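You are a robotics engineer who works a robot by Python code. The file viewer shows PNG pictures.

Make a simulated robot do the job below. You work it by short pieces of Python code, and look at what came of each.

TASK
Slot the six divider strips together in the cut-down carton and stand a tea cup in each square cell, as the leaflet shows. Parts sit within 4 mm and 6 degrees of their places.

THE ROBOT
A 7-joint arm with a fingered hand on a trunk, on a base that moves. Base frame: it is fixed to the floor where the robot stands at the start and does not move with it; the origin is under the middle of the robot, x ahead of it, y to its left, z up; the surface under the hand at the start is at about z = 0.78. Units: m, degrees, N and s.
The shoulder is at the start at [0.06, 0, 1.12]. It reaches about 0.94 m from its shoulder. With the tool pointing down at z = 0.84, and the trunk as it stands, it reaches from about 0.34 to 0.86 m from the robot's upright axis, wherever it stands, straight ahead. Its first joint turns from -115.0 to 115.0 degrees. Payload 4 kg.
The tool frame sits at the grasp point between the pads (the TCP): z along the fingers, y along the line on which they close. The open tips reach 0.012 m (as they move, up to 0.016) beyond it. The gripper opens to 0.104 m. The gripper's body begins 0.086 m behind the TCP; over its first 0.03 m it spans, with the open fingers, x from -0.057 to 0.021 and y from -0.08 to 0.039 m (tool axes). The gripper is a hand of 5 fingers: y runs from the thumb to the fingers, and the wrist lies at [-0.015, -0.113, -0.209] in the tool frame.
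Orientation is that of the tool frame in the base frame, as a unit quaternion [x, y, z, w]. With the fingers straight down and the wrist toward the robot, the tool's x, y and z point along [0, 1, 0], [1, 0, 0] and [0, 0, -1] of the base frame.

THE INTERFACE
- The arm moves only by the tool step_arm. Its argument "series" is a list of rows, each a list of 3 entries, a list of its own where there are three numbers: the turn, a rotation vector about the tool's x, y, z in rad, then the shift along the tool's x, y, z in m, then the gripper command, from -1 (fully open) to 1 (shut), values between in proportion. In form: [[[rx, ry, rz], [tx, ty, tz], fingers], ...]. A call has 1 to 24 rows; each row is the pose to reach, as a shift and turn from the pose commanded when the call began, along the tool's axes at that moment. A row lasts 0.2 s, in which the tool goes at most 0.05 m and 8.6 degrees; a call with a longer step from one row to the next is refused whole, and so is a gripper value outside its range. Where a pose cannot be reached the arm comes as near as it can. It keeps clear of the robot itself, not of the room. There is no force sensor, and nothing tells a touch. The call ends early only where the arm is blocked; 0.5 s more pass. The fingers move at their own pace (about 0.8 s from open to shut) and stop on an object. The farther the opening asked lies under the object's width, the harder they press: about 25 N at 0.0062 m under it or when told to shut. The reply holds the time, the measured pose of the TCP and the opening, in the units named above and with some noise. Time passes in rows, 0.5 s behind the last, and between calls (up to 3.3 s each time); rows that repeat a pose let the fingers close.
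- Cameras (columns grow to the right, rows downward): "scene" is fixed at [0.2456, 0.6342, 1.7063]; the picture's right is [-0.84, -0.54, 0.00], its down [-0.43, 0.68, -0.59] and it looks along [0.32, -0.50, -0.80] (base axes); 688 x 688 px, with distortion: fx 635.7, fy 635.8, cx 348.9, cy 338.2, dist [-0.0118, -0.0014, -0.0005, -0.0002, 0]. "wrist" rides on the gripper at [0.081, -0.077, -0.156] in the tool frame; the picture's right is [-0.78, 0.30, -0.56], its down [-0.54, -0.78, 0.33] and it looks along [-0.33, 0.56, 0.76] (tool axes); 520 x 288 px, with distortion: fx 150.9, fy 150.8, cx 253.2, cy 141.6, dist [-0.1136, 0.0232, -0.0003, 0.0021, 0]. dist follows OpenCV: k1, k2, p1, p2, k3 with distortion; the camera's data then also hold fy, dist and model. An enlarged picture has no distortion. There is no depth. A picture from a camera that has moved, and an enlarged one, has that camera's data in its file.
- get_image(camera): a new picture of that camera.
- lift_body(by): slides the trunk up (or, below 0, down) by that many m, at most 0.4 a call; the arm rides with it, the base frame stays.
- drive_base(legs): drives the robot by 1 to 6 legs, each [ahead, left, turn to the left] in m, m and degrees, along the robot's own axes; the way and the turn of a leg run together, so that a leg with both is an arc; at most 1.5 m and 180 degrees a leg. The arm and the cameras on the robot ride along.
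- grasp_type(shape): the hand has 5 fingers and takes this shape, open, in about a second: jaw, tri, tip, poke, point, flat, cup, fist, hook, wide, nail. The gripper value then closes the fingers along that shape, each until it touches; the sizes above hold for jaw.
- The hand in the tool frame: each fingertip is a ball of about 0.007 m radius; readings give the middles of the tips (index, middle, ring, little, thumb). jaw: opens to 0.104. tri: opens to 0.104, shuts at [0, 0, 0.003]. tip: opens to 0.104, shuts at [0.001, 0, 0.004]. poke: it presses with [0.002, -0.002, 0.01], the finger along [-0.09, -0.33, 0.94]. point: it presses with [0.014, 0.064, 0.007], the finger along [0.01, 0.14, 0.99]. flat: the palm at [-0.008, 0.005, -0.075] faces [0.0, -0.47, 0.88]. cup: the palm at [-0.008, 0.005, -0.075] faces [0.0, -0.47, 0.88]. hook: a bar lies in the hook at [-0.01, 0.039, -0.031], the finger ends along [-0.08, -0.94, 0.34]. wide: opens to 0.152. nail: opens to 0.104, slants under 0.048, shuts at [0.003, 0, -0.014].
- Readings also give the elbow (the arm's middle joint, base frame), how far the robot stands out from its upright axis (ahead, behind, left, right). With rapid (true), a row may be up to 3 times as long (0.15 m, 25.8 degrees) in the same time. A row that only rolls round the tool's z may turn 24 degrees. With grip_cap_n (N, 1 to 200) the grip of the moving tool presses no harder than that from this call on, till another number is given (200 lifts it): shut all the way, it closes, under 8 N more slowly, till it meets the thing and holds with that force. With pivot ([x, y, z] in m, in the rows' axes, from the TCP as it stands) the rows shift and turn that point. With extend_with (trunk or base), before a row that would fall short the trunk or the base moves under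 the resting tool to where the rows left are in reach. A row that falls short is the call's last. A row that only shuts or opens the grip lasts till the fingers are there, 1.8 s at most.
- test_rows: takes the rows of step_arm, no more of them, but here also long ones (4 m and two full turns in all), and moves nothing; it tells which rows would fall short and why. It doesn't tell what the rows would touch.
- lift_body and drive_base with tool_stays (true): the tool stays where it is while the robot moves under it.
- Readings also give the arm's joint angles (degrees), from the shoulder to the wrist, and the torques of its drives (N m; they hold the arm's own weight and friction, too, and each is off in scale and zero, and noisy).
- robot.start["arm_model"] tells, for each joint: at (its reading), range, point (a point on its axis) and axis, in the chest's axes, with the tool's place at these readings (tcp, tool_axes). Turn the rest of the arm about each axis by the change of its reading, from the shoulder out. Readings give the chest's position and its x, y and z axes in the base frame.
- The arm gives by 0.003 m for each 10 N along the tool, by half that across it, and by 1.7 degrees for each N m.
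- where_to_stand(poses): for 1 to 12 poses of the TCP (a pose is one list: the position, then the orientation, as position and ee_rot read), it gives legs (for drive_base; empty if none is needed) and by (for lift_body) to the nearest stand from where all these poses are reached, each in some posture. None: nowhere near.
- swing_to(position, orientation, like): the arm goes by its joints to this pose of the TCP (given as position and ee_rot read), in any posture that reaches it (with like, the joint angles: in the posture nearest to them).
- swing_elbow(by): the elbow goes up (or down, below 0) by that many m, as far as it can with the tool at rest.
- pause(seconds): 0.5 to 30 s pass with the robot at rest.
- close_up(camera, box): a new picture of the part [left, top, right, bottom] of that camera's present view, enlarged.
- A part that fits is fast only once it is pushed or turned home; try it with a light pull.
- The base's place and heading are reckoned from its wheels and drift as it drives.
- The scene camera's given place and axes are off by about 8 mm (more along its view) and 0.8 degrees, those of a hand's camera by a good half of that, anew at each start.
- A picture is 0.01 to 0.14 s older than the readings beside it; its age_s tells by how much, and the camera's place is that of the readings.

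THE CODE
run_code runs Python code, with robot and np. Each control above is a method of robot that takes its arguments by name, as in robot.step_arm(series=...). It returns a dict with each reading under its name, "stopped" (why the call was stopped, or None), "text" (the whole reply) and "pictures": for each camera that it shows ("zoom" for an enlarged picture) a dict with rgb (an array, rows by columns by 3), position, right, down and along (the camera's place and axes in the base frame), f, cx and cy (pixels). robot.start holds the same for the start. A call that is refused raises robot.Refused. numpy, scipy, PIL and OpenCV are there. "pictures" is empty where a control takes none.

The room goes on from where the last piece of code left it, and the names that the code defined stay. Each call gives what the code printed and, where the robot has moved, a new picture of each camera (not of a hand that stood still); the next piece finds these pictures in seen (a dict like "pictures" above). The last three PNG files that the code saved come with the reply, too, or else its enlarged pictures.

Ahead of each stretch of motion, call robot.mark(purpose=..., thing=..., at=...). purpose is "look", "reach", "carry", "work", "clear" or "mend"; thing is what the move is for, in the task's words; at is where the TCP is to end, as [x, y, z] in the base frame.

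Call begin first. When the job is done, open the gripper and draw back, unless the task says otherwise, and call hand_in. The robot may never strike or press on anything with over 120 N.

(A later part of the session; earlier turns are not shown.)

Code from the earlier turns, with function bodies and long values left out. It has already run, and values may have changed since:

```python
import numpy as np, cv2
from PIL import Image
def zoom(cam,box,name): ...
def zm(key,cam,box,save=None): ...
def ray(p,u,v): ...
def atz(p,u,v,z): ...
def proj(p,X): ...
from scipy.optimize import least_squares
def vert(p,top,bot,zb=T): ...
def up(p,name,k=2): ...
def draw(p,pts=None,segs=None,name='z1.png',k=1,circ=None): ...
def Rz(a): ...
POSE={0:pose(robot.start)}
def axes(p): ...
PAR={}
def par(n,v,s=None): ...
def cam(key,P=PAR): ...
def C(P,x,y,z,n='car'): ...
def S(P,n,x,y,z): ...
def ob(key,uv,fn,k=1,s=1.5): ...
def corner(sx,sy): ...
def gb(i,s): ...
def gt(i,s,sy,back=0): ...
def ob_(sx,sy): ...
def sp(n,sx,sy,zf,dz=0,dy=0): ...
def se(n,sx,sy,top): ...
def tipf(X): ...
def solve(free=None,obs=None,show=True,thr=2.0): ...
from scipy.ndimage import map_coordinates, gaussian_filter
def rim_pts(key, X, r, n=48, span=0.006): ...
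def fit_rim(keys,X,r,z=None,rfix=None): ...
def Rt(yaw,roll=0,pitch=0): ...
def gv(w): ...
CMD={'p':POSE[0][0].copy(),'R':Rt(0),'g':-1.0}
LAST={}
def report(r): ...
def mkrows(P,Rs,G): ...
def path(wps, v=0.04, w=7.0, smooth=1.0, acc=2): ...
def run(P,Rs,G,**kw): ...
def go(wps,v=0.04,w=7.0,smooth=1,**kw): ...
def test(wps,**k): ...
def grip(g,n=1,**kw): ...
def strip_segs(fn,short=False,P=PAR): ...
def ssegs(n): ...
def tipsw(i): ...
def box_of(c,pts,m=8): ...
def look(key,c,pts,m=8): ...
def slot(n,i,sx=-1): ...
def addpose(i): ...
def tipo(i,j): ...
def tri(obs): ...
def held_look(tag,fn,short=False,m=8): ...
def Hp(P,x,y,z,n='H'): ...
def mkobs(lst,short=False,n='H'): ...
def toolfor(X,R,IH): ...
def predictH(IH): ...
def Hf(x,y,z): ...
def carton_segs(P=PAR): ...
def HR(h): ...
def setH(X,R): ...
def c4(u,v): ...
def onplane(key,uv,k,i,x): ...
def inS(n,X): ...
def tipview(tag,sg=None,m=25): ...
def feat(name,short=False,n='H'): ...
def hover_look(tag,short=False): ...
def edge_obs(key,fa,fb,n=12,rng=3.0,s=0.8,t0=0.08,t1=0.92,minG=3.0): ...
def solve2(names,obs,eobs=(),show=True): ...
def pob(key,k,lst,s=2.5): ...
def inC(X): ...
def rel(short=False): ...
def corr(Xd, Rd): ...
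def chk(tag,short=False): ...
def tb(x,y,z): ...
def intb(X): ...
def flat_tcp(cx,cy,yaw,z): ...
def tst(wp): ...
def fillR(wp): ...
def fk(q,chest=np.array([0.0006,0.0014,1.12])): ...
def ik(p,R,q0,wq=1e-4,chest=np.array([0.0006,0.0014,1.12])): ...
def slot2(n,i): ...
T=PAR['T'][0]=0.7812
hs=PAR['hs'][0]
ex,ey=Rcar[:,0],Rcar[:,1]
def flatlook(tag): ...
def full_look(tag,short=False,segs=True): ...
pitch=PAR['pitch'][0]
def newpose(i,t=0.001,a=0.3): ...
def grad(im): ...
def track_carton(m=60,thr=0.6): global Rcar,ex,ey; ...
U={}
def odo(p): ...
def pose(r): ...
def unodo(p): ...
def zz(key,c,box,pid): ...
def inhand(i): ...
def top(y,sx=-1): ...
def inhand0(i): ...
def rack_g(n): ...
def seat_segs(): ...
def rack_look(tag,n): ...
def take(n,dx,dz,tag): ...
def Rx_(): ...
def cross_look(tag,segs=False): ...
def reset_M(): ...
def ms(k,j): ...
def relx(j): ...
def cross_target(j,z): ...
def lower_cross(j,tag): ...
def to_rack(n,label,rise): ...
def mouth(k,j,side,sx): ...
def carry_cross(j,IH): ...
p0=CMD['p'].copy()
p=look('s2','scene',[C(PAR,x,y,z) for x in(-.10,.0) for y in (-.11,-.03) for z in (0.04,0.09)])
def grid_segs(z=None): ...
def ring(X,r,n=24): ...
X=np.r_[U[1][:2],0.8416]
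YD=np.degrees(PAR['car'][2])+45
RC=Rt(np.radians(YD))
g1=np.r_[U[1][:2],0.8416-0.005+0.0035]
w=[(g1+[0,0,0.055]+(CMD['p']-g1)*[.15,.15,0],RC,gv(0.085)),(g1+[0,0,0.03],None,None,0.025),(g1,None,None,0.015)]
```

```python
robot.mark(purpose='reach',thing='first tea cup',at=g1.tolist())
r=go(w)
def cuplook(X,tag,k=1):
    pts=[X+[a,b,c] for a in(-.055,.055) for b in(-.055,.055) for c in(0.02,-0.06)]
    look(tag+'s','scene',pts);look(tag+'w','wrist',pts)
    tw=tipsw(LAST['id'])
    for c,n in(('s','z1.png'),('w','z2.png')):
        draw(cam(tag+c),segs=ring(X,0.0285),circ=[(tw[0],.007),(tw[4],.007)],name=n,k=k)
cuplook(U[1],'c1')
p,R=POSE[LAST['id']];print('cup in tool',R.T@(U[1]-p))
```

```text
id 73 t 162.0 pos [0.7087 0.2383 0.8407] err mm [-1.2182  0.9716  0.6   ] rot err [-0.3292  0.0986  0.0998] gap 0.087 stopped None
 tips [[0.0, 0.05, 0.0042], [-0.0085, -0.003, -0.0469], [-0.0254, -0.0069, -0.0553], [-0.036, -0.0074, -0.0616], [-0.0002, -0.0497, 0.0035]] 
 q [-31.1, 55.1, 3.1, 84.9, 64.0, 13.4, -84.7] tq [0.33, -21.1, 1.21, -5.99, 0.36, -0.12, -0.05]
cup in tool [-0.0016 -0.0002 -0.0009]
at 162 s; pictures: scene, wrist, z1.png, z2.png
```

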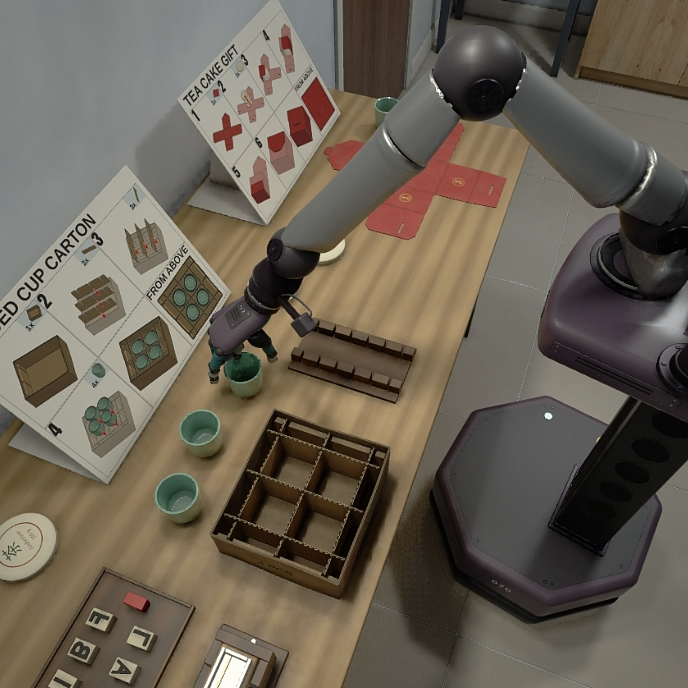

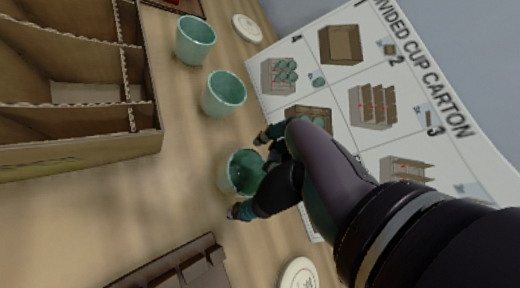

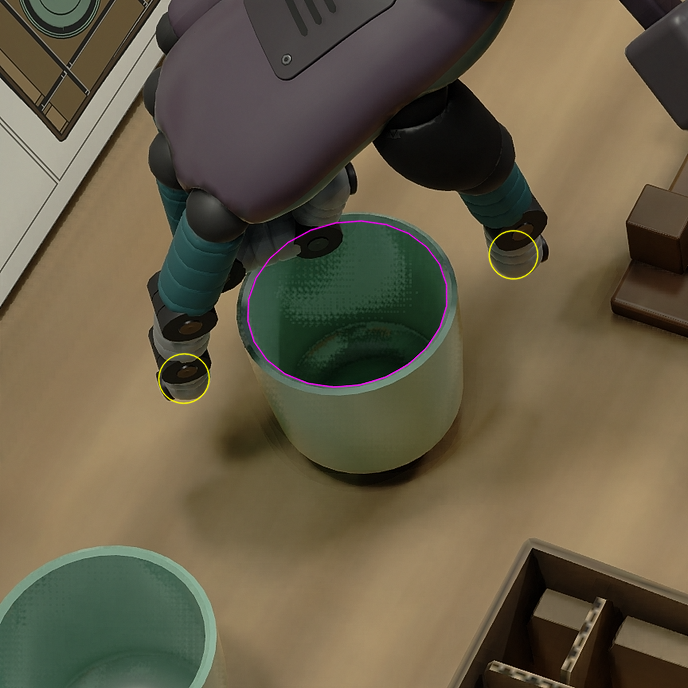

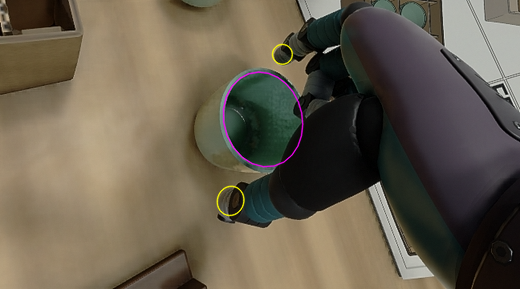

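```python
tw=tipsw(LAST['id'])
ims=[]
for c in('wrist','scene'):
    row=[]
    for i in(0,4):
        look('t',c,[tw[i]+[a,b,cc] for a in(-.02,.02) for b in(-.02,.02) for cc in(-.012,.035)],2)
        draw(cam('t'),circ=[(tw[i],.007)],segs=[(tw[i],tw[i]+[0,0,.03])],name='tmp.png')
        im=np.array(Image.open('tmp.png'));row.append(cv2.resize(im,(688,int(688*im.shape[0]/im.shape[1]))))
    ims.append(np.hstack(row))
Image.fromarray(np.vstack(ims)).save('z1.png')
print(fit_rim(['c1s','c1w'],U[1].copy(),0.0285,rfix=0.0285))
print(fit_rim(['c1w'],U[1].copy(),0.0285,z=0.8416,rfix=0.0285))
```

```text
(array([0.7094, 0.2368, 0.8448]), 0.0285, np.float64(0.5605949996935043))
(array([0.7109, 0.237 , 0.8416]), 0.0285, np.float64(0.5086519292400986))
at 162 s; pictures: tmp.png, z1.png
```

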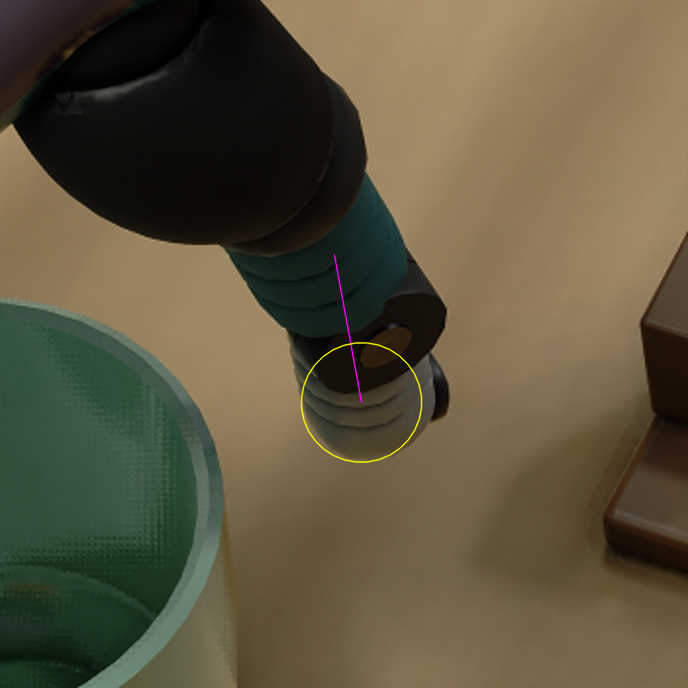

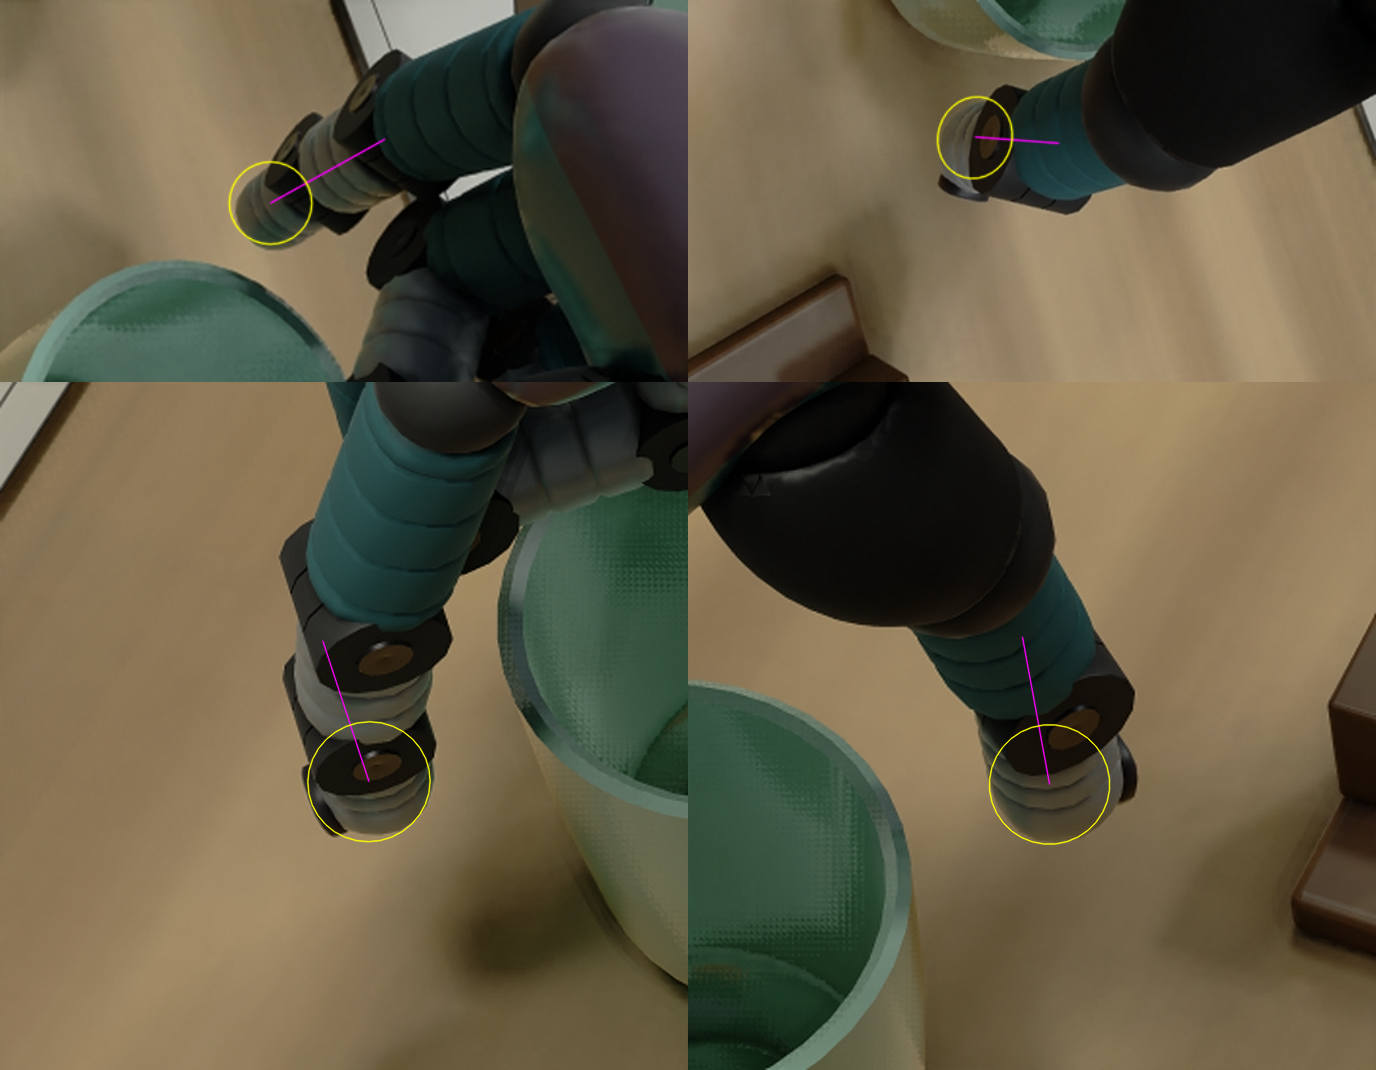

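```python
p1=CMD['p']+CMD['R']@np.array([-0.0018,0,0.0003])
robot.mark(purpose='reach',thing='first tea cup',at=p1.tolist())
r=run([p1,p1],[CMD['R']]*2,[gv(0.072),1.0],grip_cap_n=6)
cuplook(U[1],'c1')
p,R=POSE[LAST['id']];print('cup in tool',R.T@(U[1]-p))
print(r['text'])
```

```text
id 74 t 164.4 pos [0.7101 0.2361 0.8384] err mm [-1.3259 -0.2425 -1.4   ] rot err [-0.3294  0.0987 -0.0428] gap 0.056 stopped None
 tips [[-0.0006, 0.0343, 0.0039], [-0.0087, -0.0029, -0.0531], [-0.0245, -0.0071, -0.0606], [-0.036, -0.0077, -0.0673], [-0.0003, -0.0385, 0.0038]] 
 q [-30.7, 55.3, 3.3, 84.8, 64.0, 13.3, -85.0] tq [-0.24, -22.36, 0.62, -6.31, 0.27, 0.05, 0.02]
cup in tool [ 0.0008  0.0009 -0.0032]
clock: 164.4
position: [0.7065, 0.2402, 0.8384]
ee_rot: [0.286, 0.958, -0.003, 0.0]
finger_gap: 0.056
shape: tip
fingertips: [[-0.0006, 0.0343, 0.0039], [-0.0087, -0.0029, -0.0531], [-0.0245, -0.0071, -0.0606], [-0.036, -0.0077, -0.0673], [-0.0003, -0.0385, 0.0038]]
joint angles: [-30.7, 55.3, 3.3, 84.8, 64.0, 13.3, -85.0]
joint torques: [-0.24, -22.36, 0.62, -6.31, 0.27, 0.05, 0.02]
elbow: [0.4755, 0.0025, 1.3169]
joints allow a turn about the tool's z of: [30.0, -100.0]
trunk travel left (down, up): [-0.7, 0.29]
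robot x, y, heading: [0.1661, -0.1391, -0.4]
stands out: [0.605, 0.276, 0.435, 0.276]
chest position: [0.1669, -0.1404, 1.1199]
chest axes: [[1.0, -0.0017, -0.0017], [0.0017, 1.0, -0.0018], [0.0018, 0.0018, 1.0]]
at 164 s; pictures: scene, wrist, z1.png, z2.png
```

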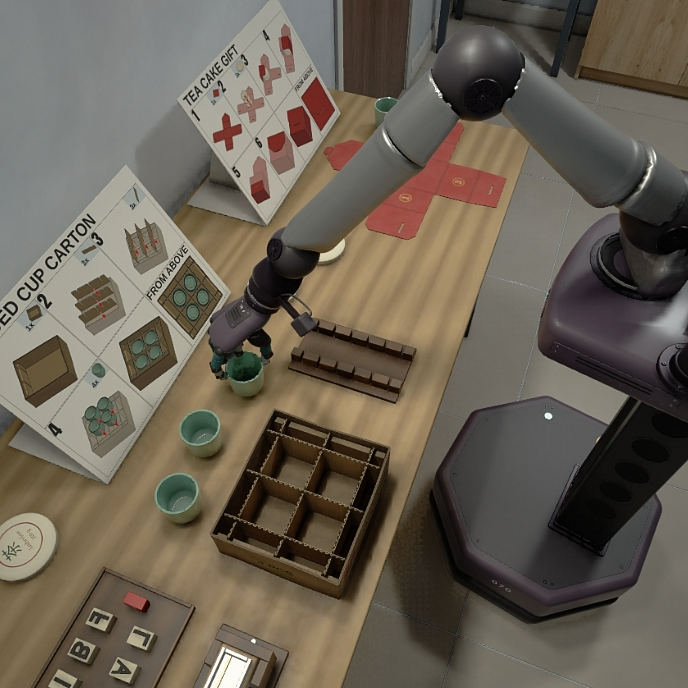

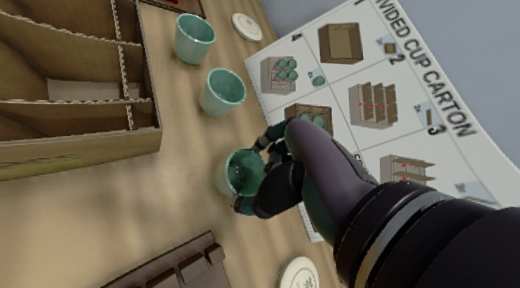

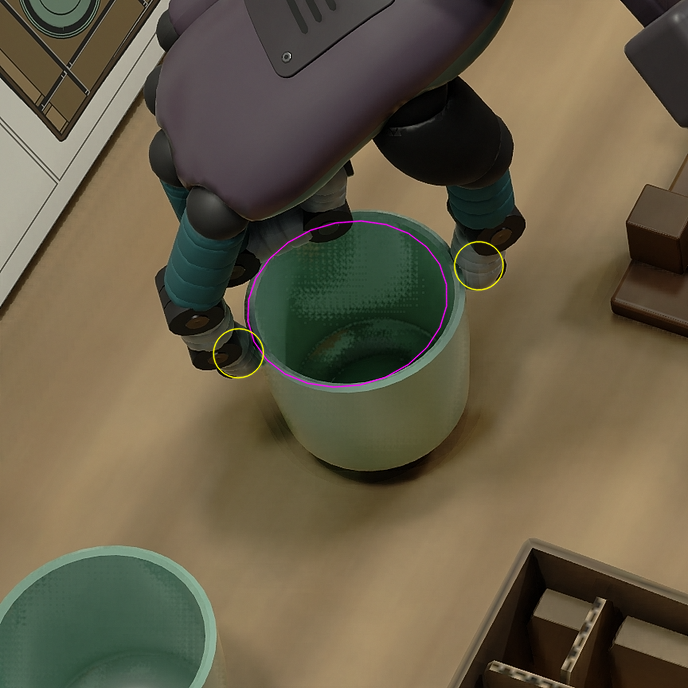

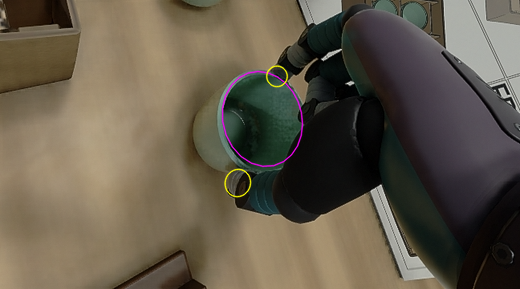

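```python
cellA=C(PAR,pitch/2,-pitch/2,0)
robot.mark(purpose='carry',thing='first tea cup to its cell',at=[cellA[0],cellA[1],0.853])
p0=CMD['p'].copy()
r=go([(p0+[0,0,0.02],None,None)],v=0.01)
p,R=POSE[LAST['id']]
Xp=p+R@np.array([0,-0.002,-0.003])
cuplook(Xp,'c1')
print(r['text'])
```

```text
id 75 t 165.8 pos [0.71   0.2354 0.8597] err mm [-1.4268 -0.9424 -0.1   ] rot err [-0.3294  0.0987 -0.0428] gap 0.057 stopped None
 tips [[-0.0006, 0.0343, 0.0039], [-0.0092, -0.0019, -0.0593], [-0.0257, -0.0044, -0.0649], [-0.0373, -0.0048, -0.071], [-0.0003, -0.0385, 0.0038]] 
 q [-32.7, 52.7, 0.4, 85.4, 62.2, 15.6, -81.2] tq [-0.3, -22.38, 0.09, -6.5, 0.27, 0.02, 0.01]
clock: 165.8
position: [0.7064, 0.2395, 0.8597]
ee_rot: [0.286, 0.958, -0.003, 0.0]
finger_gap: 0.057
shape: tip
fingertips: [[-0.0006, 0.0343, 0.0039], [-0.0092, -0.0019, -0.0593], [-0.0257, -0.0044, -0.0649], [-0.0373, -0.0048, -0.071], [-0.0003, -0.0385, 0.0038]]
joint angles: [-32.7, 52.7, 0.4, 85.4, 62.2, 15.6, -81.2]
joint torques: [-0.3, -22.38, 0.09, -6.5, 0.27, 0.02, 0.01]
elbow: [0.4634, 0.0094, 1.3296]
joints allow a turn about the tool's z of: [160.0, -110.0]
trunk travel left (down, up): [-0.7, 0.29]
robot x, y, heading: [0.1661, -0.1391, -0.4]
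stands out: [0.605, 0.276, 0.435, 0.276]
chest position: [0.1669, -0.1404, 1.1199]
chest axes: [[1.0, -0.0017, -0.0017], [0.0017, 1.0, -0.0018], [0.0017, 0.0018, 1.0]]
at 166 s; pictures: scene, wrist, z1.png, z2.png
```

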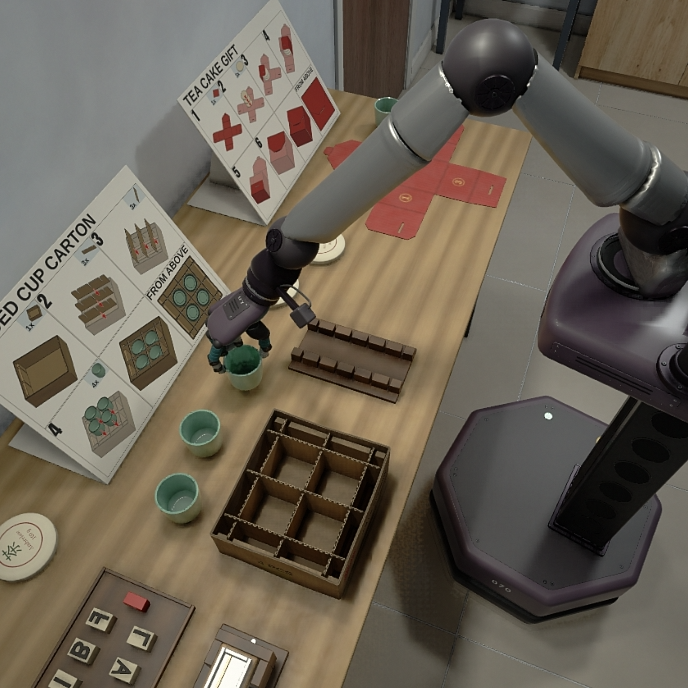

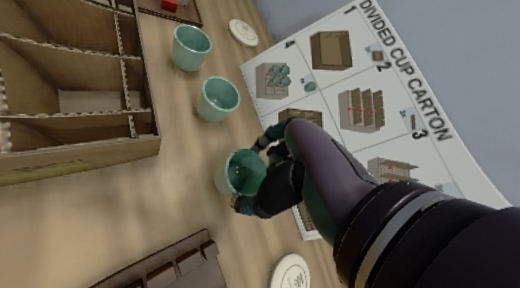

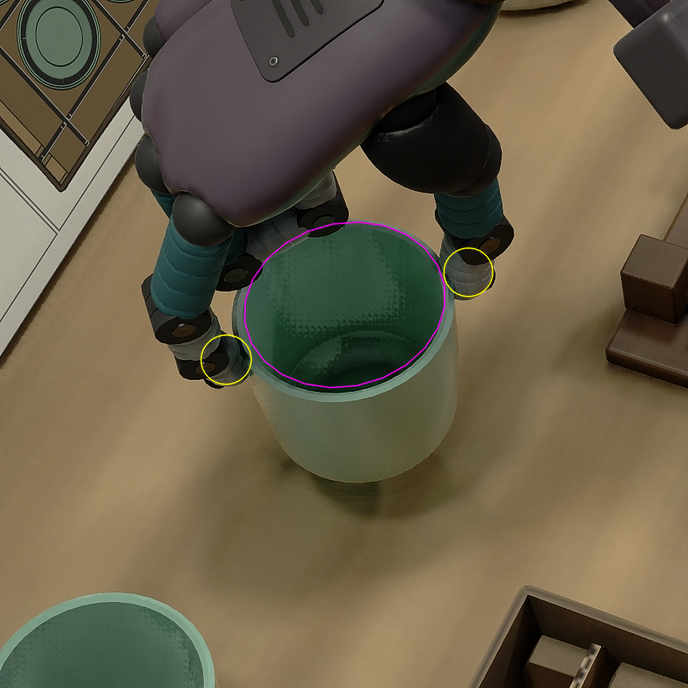

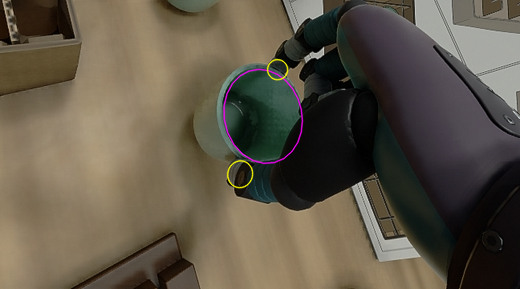

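```python
def rim_pts2(key,X,r,n=96,span=0.004):
    p=cam(key); rgb=p['rgb'].astype(float); g=gaussian_filter(rgb[:,:,1],0.7); gr=gaussian_filter(rgb[:,:,1]-rgb[:,:,0],1.0); out=[]
    for th in np.linspace(0,2*np.pi,n,endpoint=False):
        rr=np.linspace(r-span,r+span,81); uv=proj(p,X+np.outer(rr,[np.cos(th),np.sin(th),0]))
        if uv.min()<2 or uv[:,0].max()>g.shape[1]-3 or uv[:,1].max()>g.shape[0]-3: continue
        v=map_coordinates(g,[uv[:,1],uv[:,0]],order=1); c=map_coordinates(gr,[uv[:,1],uv[:,0]],order=1)
        d=np.gradient(gaussian_filter(v,1.5)); i=int(np.argmax(d))
        m=int(0.0012/(2*span/80))
        if i-m<0 or i+m>80: continue
        if c[i-m]>8 and c[i+m]>8 and v[i+m]-v[i-m]>12: out.append(uv[i])
    return np.array(out)
def fit_rim2(keys,X,r=0.0285,z=None,tilt=False):
    X=np.array(X,float);tl=np.zeros(2)
    for it in range(3):
        pts={k:rim_pts2(k,X,r,span=[0.006,0.004,0.003][it]) for k in keys}
        rays={k:[ray(cam(k),*uv) for uv in pts[k]] for k in keys}
        def res(x):
            c=np.r_[x[:2],x[2] if z is None else z]; n=np.r_[x[3:5],1] if tilt else np.array([0,0,1.])
            e=[np.linalg.norm(o+d*((c-o)@n)/(d@n)-c)-r for k in keys for o,d in rays[k]]
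            return np.r_[np.array(e)/0.0002,x[3:5]/0.1,(x[2]-X[2])/0.02]
        o=least_squares(res,np.r_[X,tl],loss='cauchy',x_scale=[.001]*3+[.03]*2); X=o.x[:3].copy();tl=o.x[3:5]
        if z is not None: X[2]=z
    return X,np.round(np.degrees(tl),1),round(float(np.median(np.abs(res(o.x)))*0.2),3),[len(pts[k]) for k in keys]
p,R=POSE[LAST['id']]
for ks,z,t in((['c1s'],Xp[2],False),(['c1w'],Xp[2],False),(['c1w'],None,False),(['c1s','c1w'],None,False),(['c1s','c1w'],None,True),(['c1s'],Xp[2],True)):
    o=fit_rim2(ks,Xp,z=z,tilt=t);print(ks,o,R.T@(o[0]-p)*1000)
o=fit_rim2(['c1s','c1w'],Xp)
for c,n in(('s','z1.png'),('w','z2.png')):
    draw(cam('c1'+c),segs=ring(o[0],0.0285)+ring(o[0],0.0313),name=n,k=2)
```

```text
['c1s'] (array([0.7081, 0.2354, 0.8627]), array([0., 0.]), 0.052, [45]) [ 1.6348 -1.0184 -3.0085]
['c1w'] (array([0.708 , 0.2349, 0.8627]), array([0., 0.]), 0.07, [45]) [ 1.4143 -1.5533 -3.005 ]
['c1w'] (array([0.7085, 0.2351, 0.8615]), array([0., 0.]), 0.068, [44]) [ 1.0722 -1.085  -1.7904]
['c1s', 'c1w'] (array([0.7085, 0.235 , 0.8618]), array([0., 0.]), 0.072, [49, 44]) [ 1.0921 -1.1232 -2.1355]
['c1s', 'c1w'] (array([0.7086, 0.2351, 0.8617]), array([-0.5, -0.7]), 0.056, [47, 44]) [ 1.0017 -1.0003 -1.9667]
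['c1s'] (array([0.7082, 0.2355, 0.8627]), array([-0.6, -0.6]), 0.023, [43]) [ 1.6093 -0.898  -3.0091]
at 166 s; pictures: z1.png, z2.png
```

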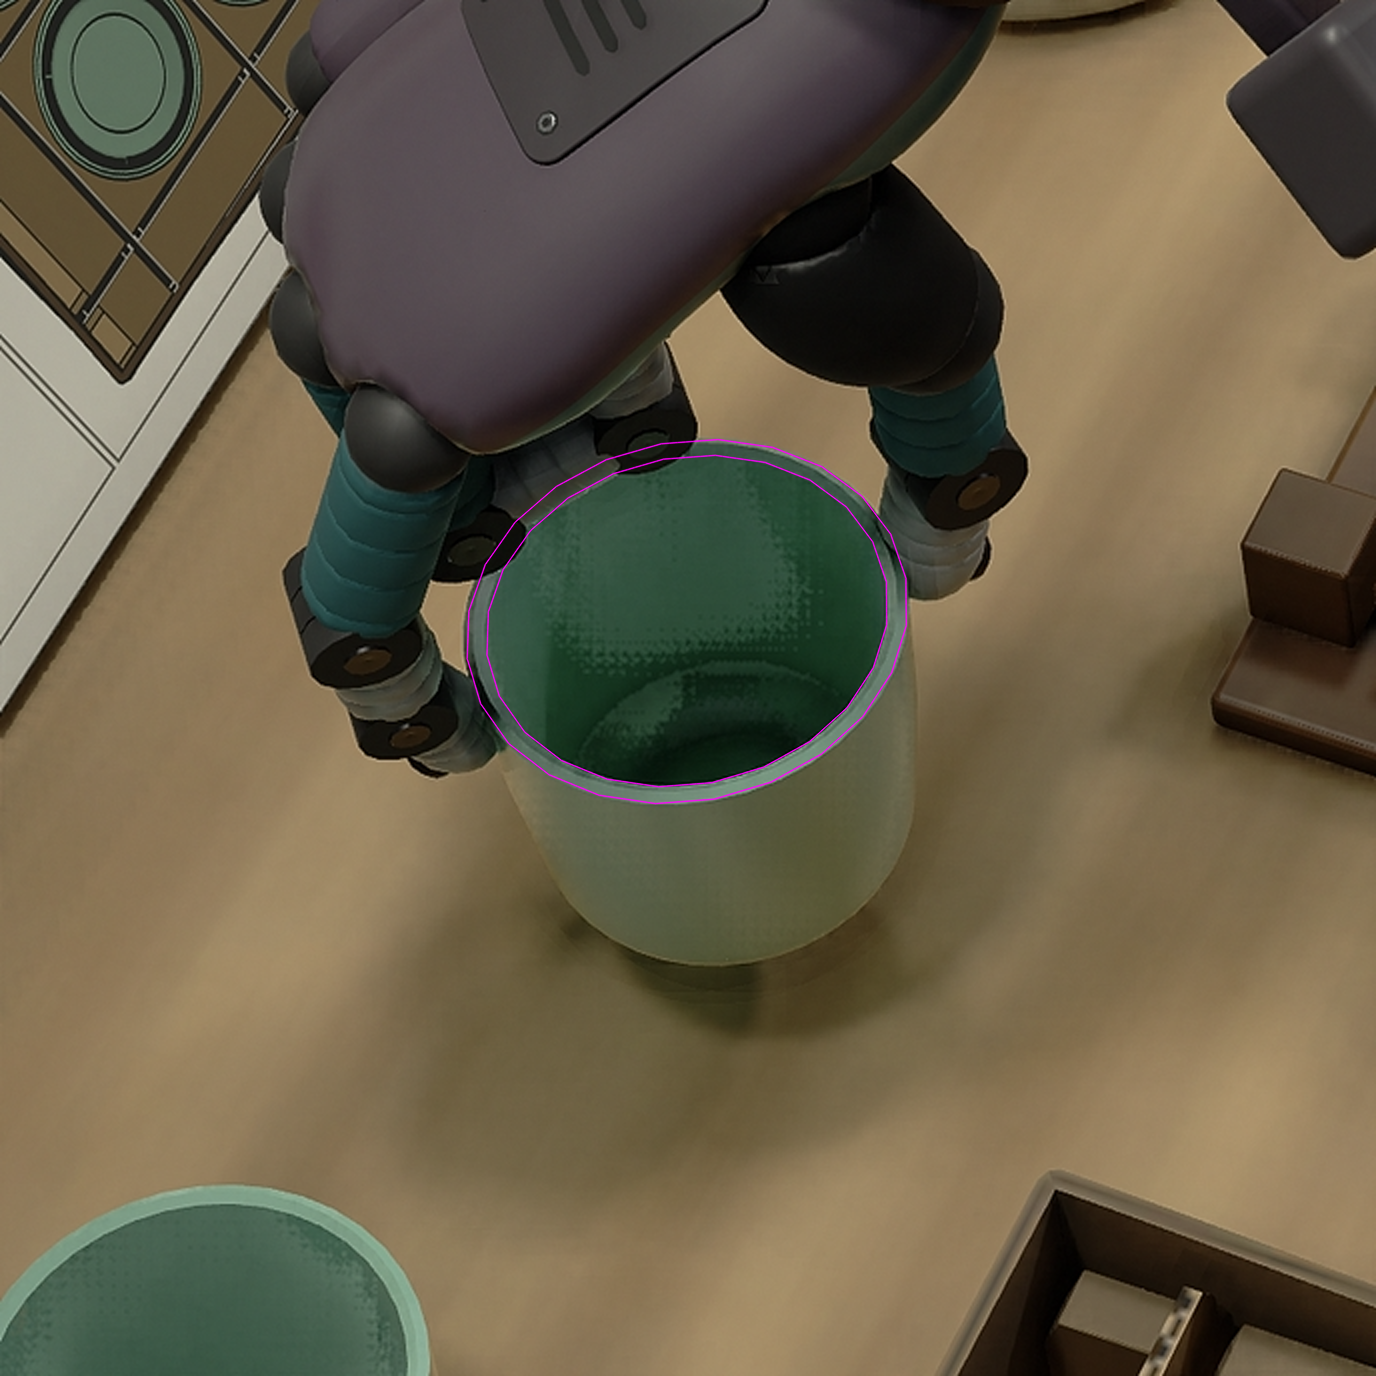

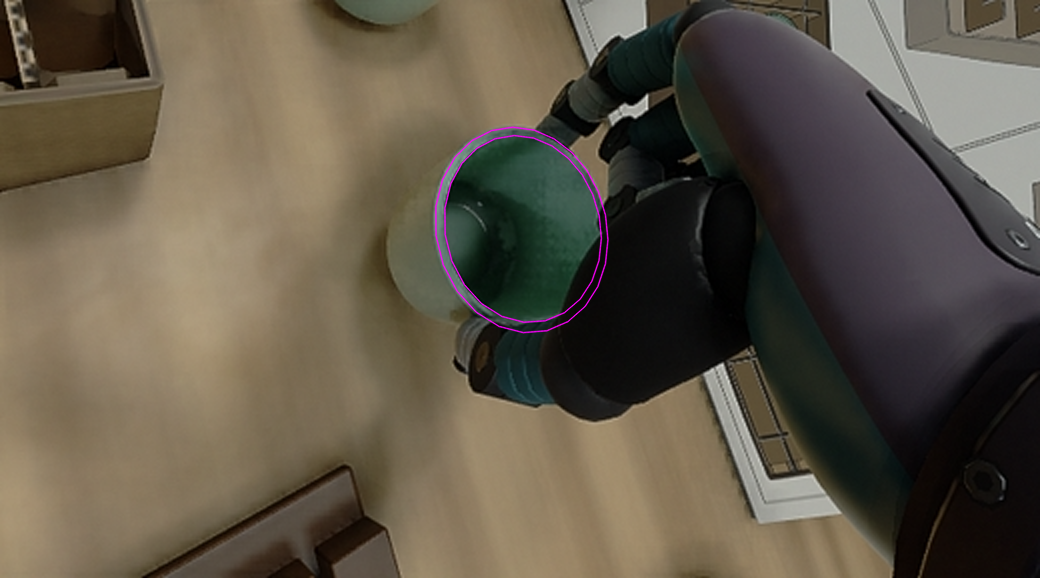

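```python
ZD=T+PAR['fz'][0]+hs
IHC=np.array([0.001,-0.0011,-0.0021])
def cell(a,b,z): return np.r_[C(PAR,a*pitch/2,b*pitch/2,0)[:2],z]
h=cell(1,-1,ZD+0.042)-RC@IHC+[0.0013,0.0003,0]
p0=CMD['p'].copy()
w=[(np.r_[p0[:2]+(h-p0)[:2]*0.12,0.925],RC,None,0.025),(np.r_[p0[:2]+(h-p0)[:2]*0.4,0.94],None,None,0.03),(np.r_[h[:2],0.938],None,None,0.03),(np.r_[h[:2],0.92],None,None,0.012),(h,None,None,0.012)]
print(test(w))
r=go(w)
def held(tag='h'):
    p,R=POSE[LAST['id']];Xp=p+R@IHC
    cuplook(Xp,tag)
    o=fit_rim2([tag+'s',tag+'w'],Xp,tilt=True);print('both',o,'in tool',R.T@(o[0]-p)*1000,'in carton',inC(o[0])*1000)
    for k in'sw':
        o1=fit_rim2([tag+k],Xp,z=Xp[2]);print(k,o1,'in tool',R.T@(o1[0]-p)*1000,'in carton',inC(o1[0])*1000)
    tw=tipsw(LAST['id'])
    print('tips in carton',inC(tw[0])*1000,inC(tw[4])*1000)
    for c,n in(('s','z1.png'),('w','z2.png')):
        draw(cam(tag+c),segs=ring(o[0],0.0285)+grid_segs(),name=n,k=1 if c=='s' else 2)
    return o[0]
X=held()
```

```text
every row is in reach
fingertips at the last pose, as now bent (base frame): [[0.556, 0.369, 0.888], [0.544, 0.334, 0.951], [0.556, 0.322, 0.957], [0.566, 0.316, 0.963], [0.517, 0.308, 0.889]]
id 76 t 169.1 pos [0.541  0.3356 0.8924] err mm [-1.7459 -1.2419  0.4707] rot err [-0.3293  0.0986  0.2096] gap 0.057 stopped None
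 tips [[-0.0006, 0.0343, 0.0039], [-0.0092, -0.0019, -0.0593], [-0.0257, -0.0044, -0.0649], [-0.0373, -0.0048, -0.071], [-0.0003, -0.0385, 0.0038]] 
 q [-58.4, 43.2, -3.9, 97.9, 54.9, 3.6, -54.5] tq [0.44, -19.03, -0.34, -5.74, 0.09, -0.54, -0.06]
both (array([0.5378, 0.3352, 0.8971]), array([ 0.9, -0.1]), 0.087, [26, 48]) in tool [ 2.4773 -2.0613 -4.7165] in carton [ 33.1955 -35.989  115.924 ]
s (array([0.5386, 0.3344, 0.8945]), array([0., 0.]), 0.04, [26]) in tool [ 1.2922 -2.2899 -2.0937] in carton [ 33.8681 -37.     113.3046]
w (array([0.5395, 0.3359, 0.8945]), array([0., 0.]), 0.139, [48]) in tool [ 1.4089 -0.5571 -2.1038] in carton [ 35.006  -35.688  113.3046]
tips in carton [ 60.9717 -12.3979 107.1038] [  9.471  -63.8502 107.622 ]
at 169 s; pictures: scene, wrist, z1.png, z2.png
```

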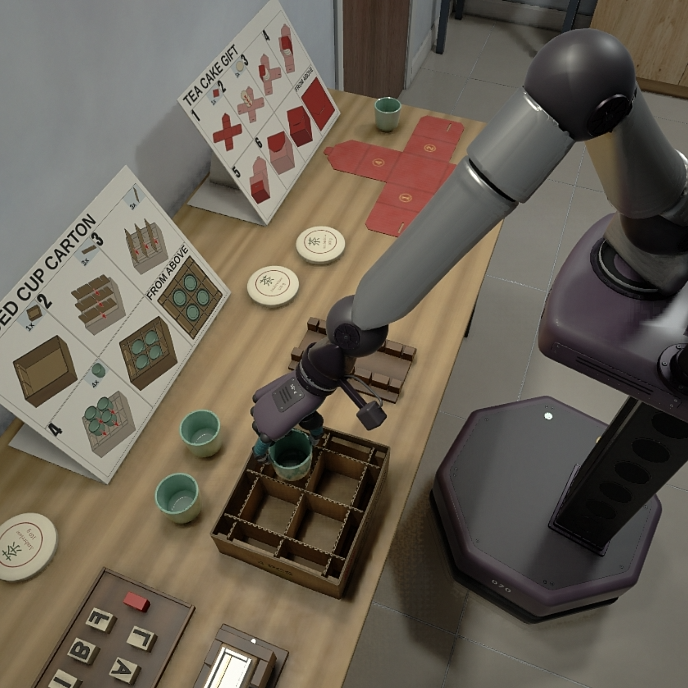

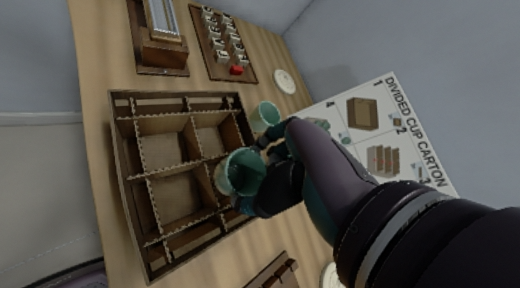

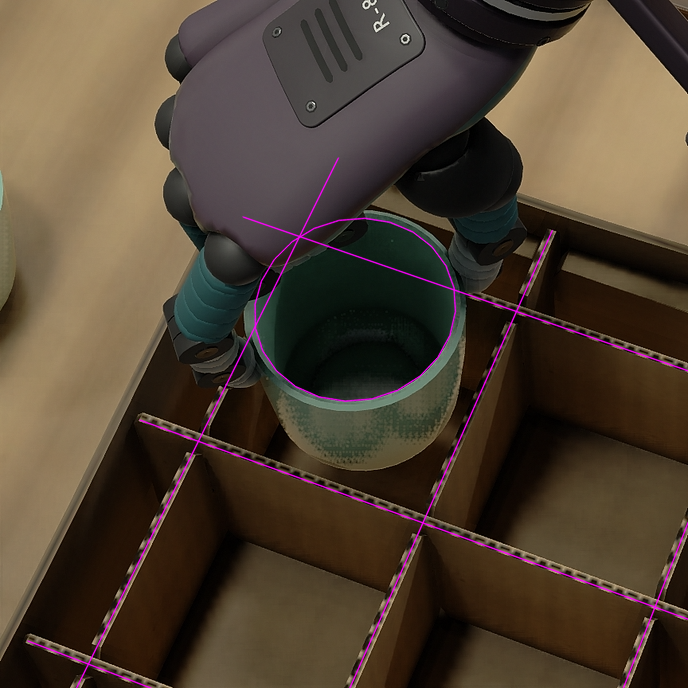

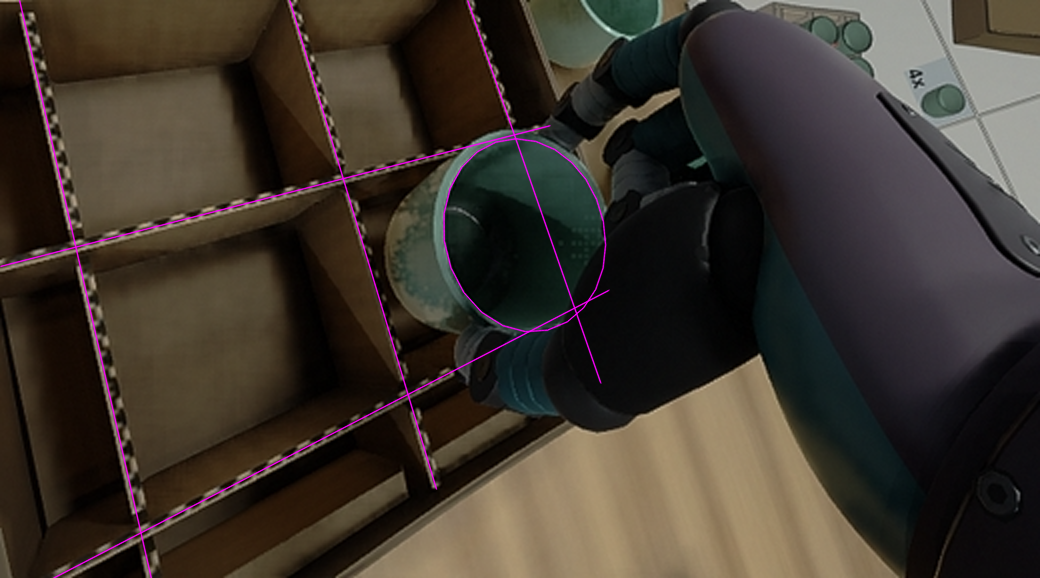

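```python
pe=CMD['p']+ex*0.0011+ey*0.001+[0,0,-0.0345]
r=go([(CMD['p']+ex*0.0011+ey*0.001+[0,0,-0.014],None,None,0.012),(pe,None,None,0.008)])
X=held()
```

```text
id 77 t 170.7 pos [0.5423 0.3374 0.8581] err mm [-1.3174 -0.6462  0.6707] rot err [-0.3293  0.0986  0.2096] gap 0.0567 stopped None
 tips [[-0.0006, 0.0343, 0.0039], [-0.0092, -0.0019, -0.0593], [-0.0257, -0.0044, -0.0649], [-0.0373, -0.0048, -0.071], [-0.0003, -0.0385, 0.0038]] 
 q [-51.0, 48.1, 5.8, 97.0, 52.2, -2.8, -56.6] tq [0.53, -19.64, 0.82, -5.32, -0.04, -0.56, 0.0]
both (array([0.5403, 0.336 , 0.8621]), array([-0.1,  0.5]), 0.127, [21, 59]) in tool [ 0.8986 -2.2984 -3.9996] in carton [ 35.7874 -35.7771  80.9112]
s (array([0.5399, 0.3359, 0.8602]), array([0., 0.]), 0.012, [21]) in tool [ 1.1489 -2.5305 -2.092 ] in carton [ 35.4408 -35.7755  79.0046]
w (array([0.5413, 0.3363, 0.8602]), array([0., 0.]), 0.074, [58]) in tool [ 0.273  -1.4448 -2.0968] in carton [ 36.8274 -35.6221  79.0046]
tips in carton [ 62.6123 -10.9017  72.8038] [ 11.1115 -62.354   73.322 ]
at 171 s; pictures: scene, wrist, z1.png, z2.png
```

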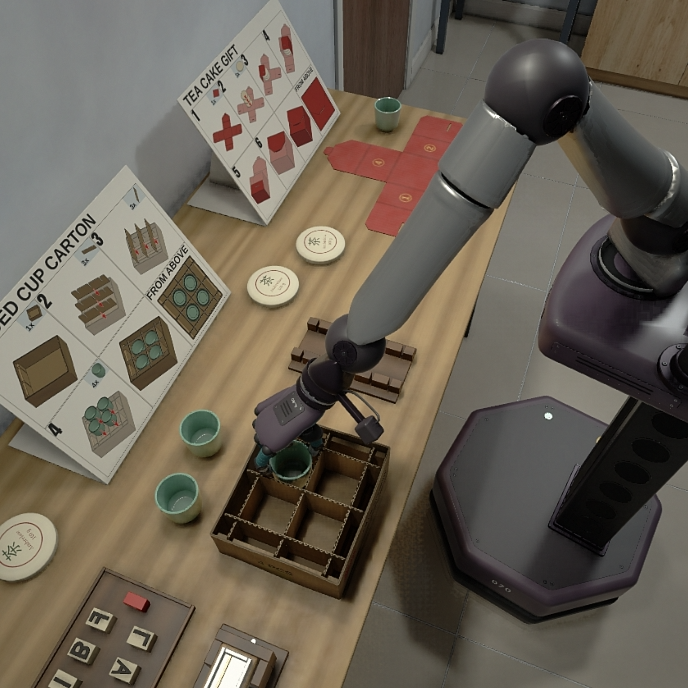

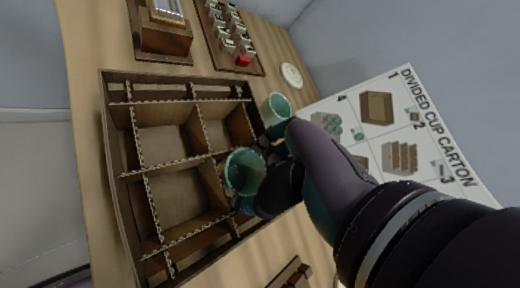

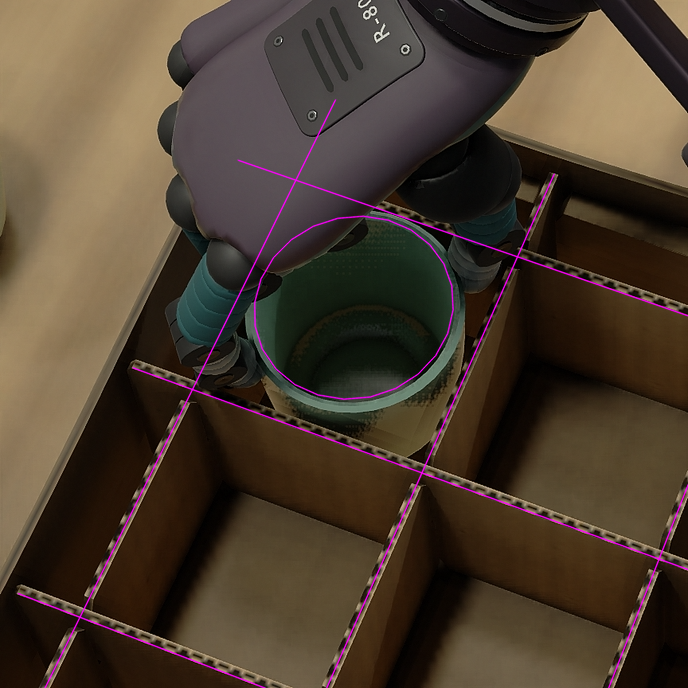

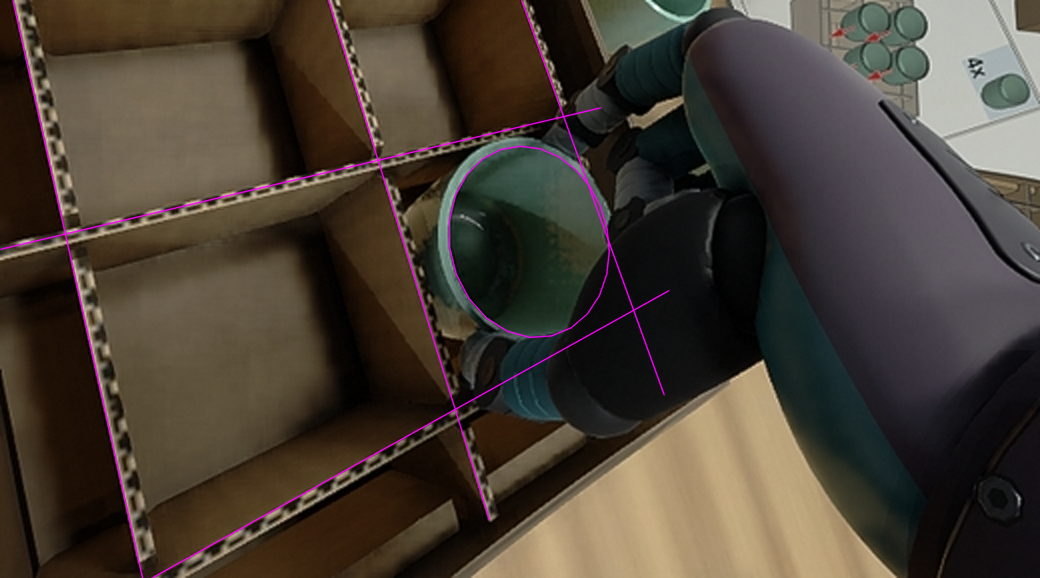

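```python
def release_cup(name,top=0.036):
    p0=CMD['p'].copy()
    robot.mark(purpose='clear',thing=name,at=(p0+[0,0,top]).tolist())
    return run([p0,p0+[0,0,.0015],p0+[0,0,.006],p0+[0,0,.018],p0+[0,0,top]],[CMD['R']]*5,[gv(0.059),gv(0.063),gv(0.063),gv(0.067),gv(0.075)])
r=release_cup('first tea cup')
def seated(a,b,tag='k'):
    X=cell(a,b,T+0.0656)
    look(tag+'s','scene',[X+[i,j,c] for i in(-.055,.055) for j in(-.055,.055) for c in(0.01,-0.03)])
    look(tag+'w','wrist',[X+[i,j,c] for i in(-.055,.055) for j in(-.055,.055) for c in(0.01,-0.03)])
    for c,n in(('s','z1.png'),('w','z2.png')):
        draw(cam(tag+c),segs=ring(X,0.0285)+grid_segs(),name=n,k=1 if c=='s' else 2)
seated(1,-1)
zz('full','scene',[0,0,688,688],LAST['id'])
pf=cam('full')
def onz(p,u,v,z):
    o,d=ray(p,u,v);return o+d*(z-o[2])/d[2]
a=onz(pf,107,483,T);b=onz(pf,228,293,T);n=np.cross(b-a,[0,0,1]);n/=np.linalg.norm(n)
print(a,b,n,[round(float((U[i]-a)@n),3) for i in(1,2,3)])
```

```text
id 78 t 172.3 pos [0.5427 0.3366 0.8939] err mm [-0.9185 -1.4467  0.4707] rot err [-0.2194  0.0657  0.0998] gap 0.0774 stopped None
 tips [[0.0003, 0.0445, 0.0041], [-0.0095, -0.0044, -0.0487], [-0.0255, -0.0071, -0.056], [-0.0357, -0.0087, -0.0629], [0.0003, -0.0458, 0.0031]] 
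 q [-58.8, 43.2, -4.5, 97.6, 54.3, 4.1, -53.7] tq [-0.42, -19.59, -0.56, -6.14, 0.2, -0.39, 0.0]
[0.7872 0.4992 0.7812] [0.8731 0.0904 0.7812] [-0.9787 -0.2055  0.    ] [0.129, 0.116, 0.136]
at 172 s; pictures: scene, wrist, z1.png, z2.png
```

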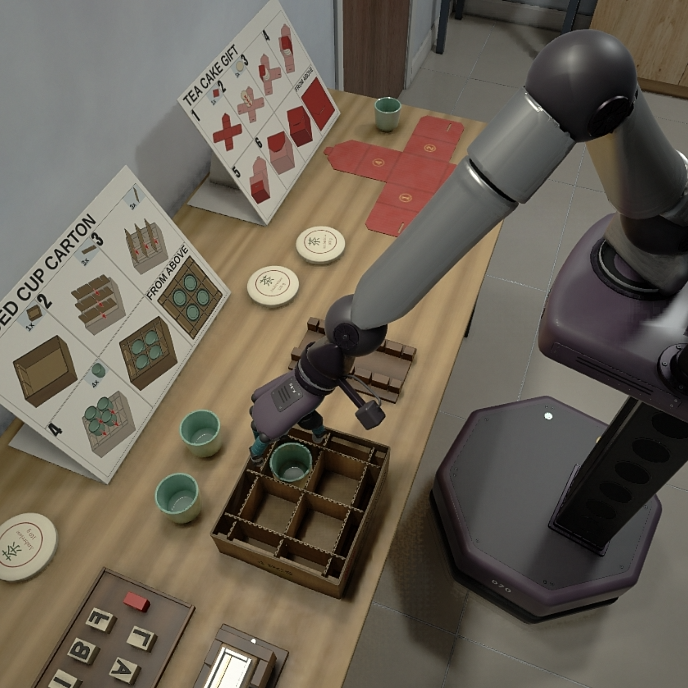

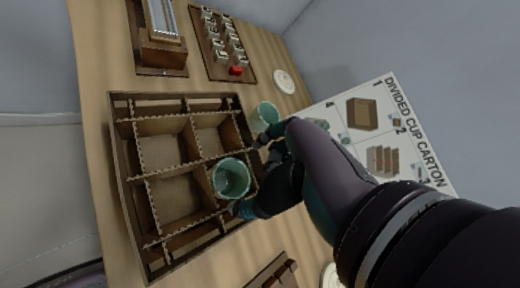

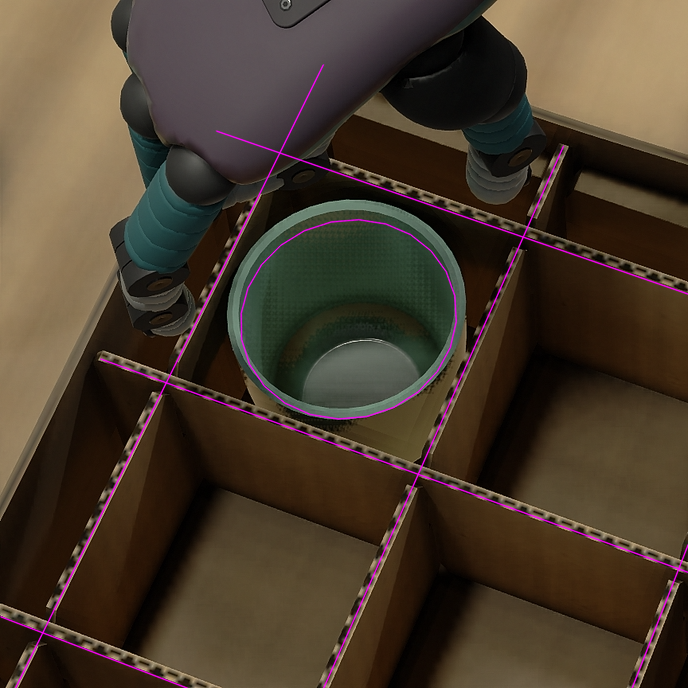

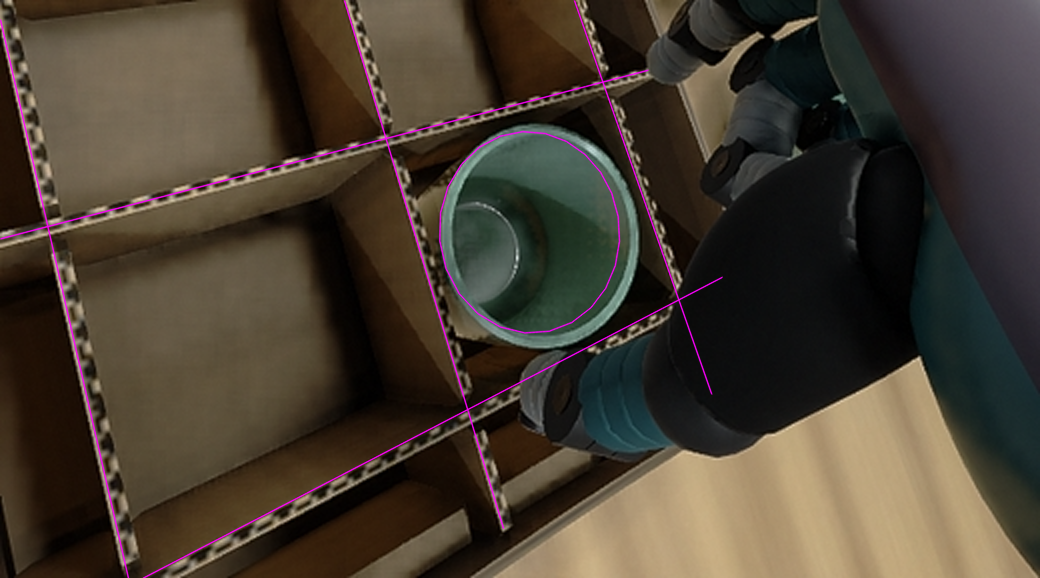

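```python
X=cell(1,-1,T+0.068)
for ks,z,t in((['ks'],T+0.0656,False),(['kw'],T+0.0656,False),(['ks'],None,True),(['kw'],None,True),(['ks','kw'],None,False),(['ks','kw'],None,True)):
    o=fit_rim2(ks,X,z=z,tilt=t);print(ks,o,inC(o[0])*1000)
for c,n in(('s','z1.png'),('w','z2.png')):
    draw(cam('k'+c),segs=ring(o[0],0.0285)+grid_segs(),name=n,k=2)
```

```text
['ks'] (array([0.5421, 0.3341, 0.8468]), array([0., 0.]), 0.036, [74]) [ 37.1853 -37.9626  65.6   ]
['kw'] (array([0.5435, 0.3349, 0.8468]), array([0., 0.]), 0.146, [94]) [ 38.7764 -37.4668  65.6   ]
['ks'] (array([0.5422, 0.334 , 0.8466]), array([-0.1, -0.1]), 0.029, [74]) [ 37.2428 -38.0604  65.3827]
['kw'] (array([0.5428, 0.3348, 0.8482]), array([ 0.3, -0.1]), 0.053, [94]) [ 38.0446 -37.4289  67.0068]
['ks', 'kw'] (array([0.5418, 0.3348, 0.8494]), array([0., 0.]), 0.263, [73, 93]) [ 37.0638 -37.247   68.2447]
['ks', 'kw'] (array([0.5416, 0.3347, 0.849 ]), array([-1.6, -0.4]), 0.155, [74, 93]) [ 36.8852 -37.2762  67.8397]
at 172 s; pictures: z1.png, z2.png
```

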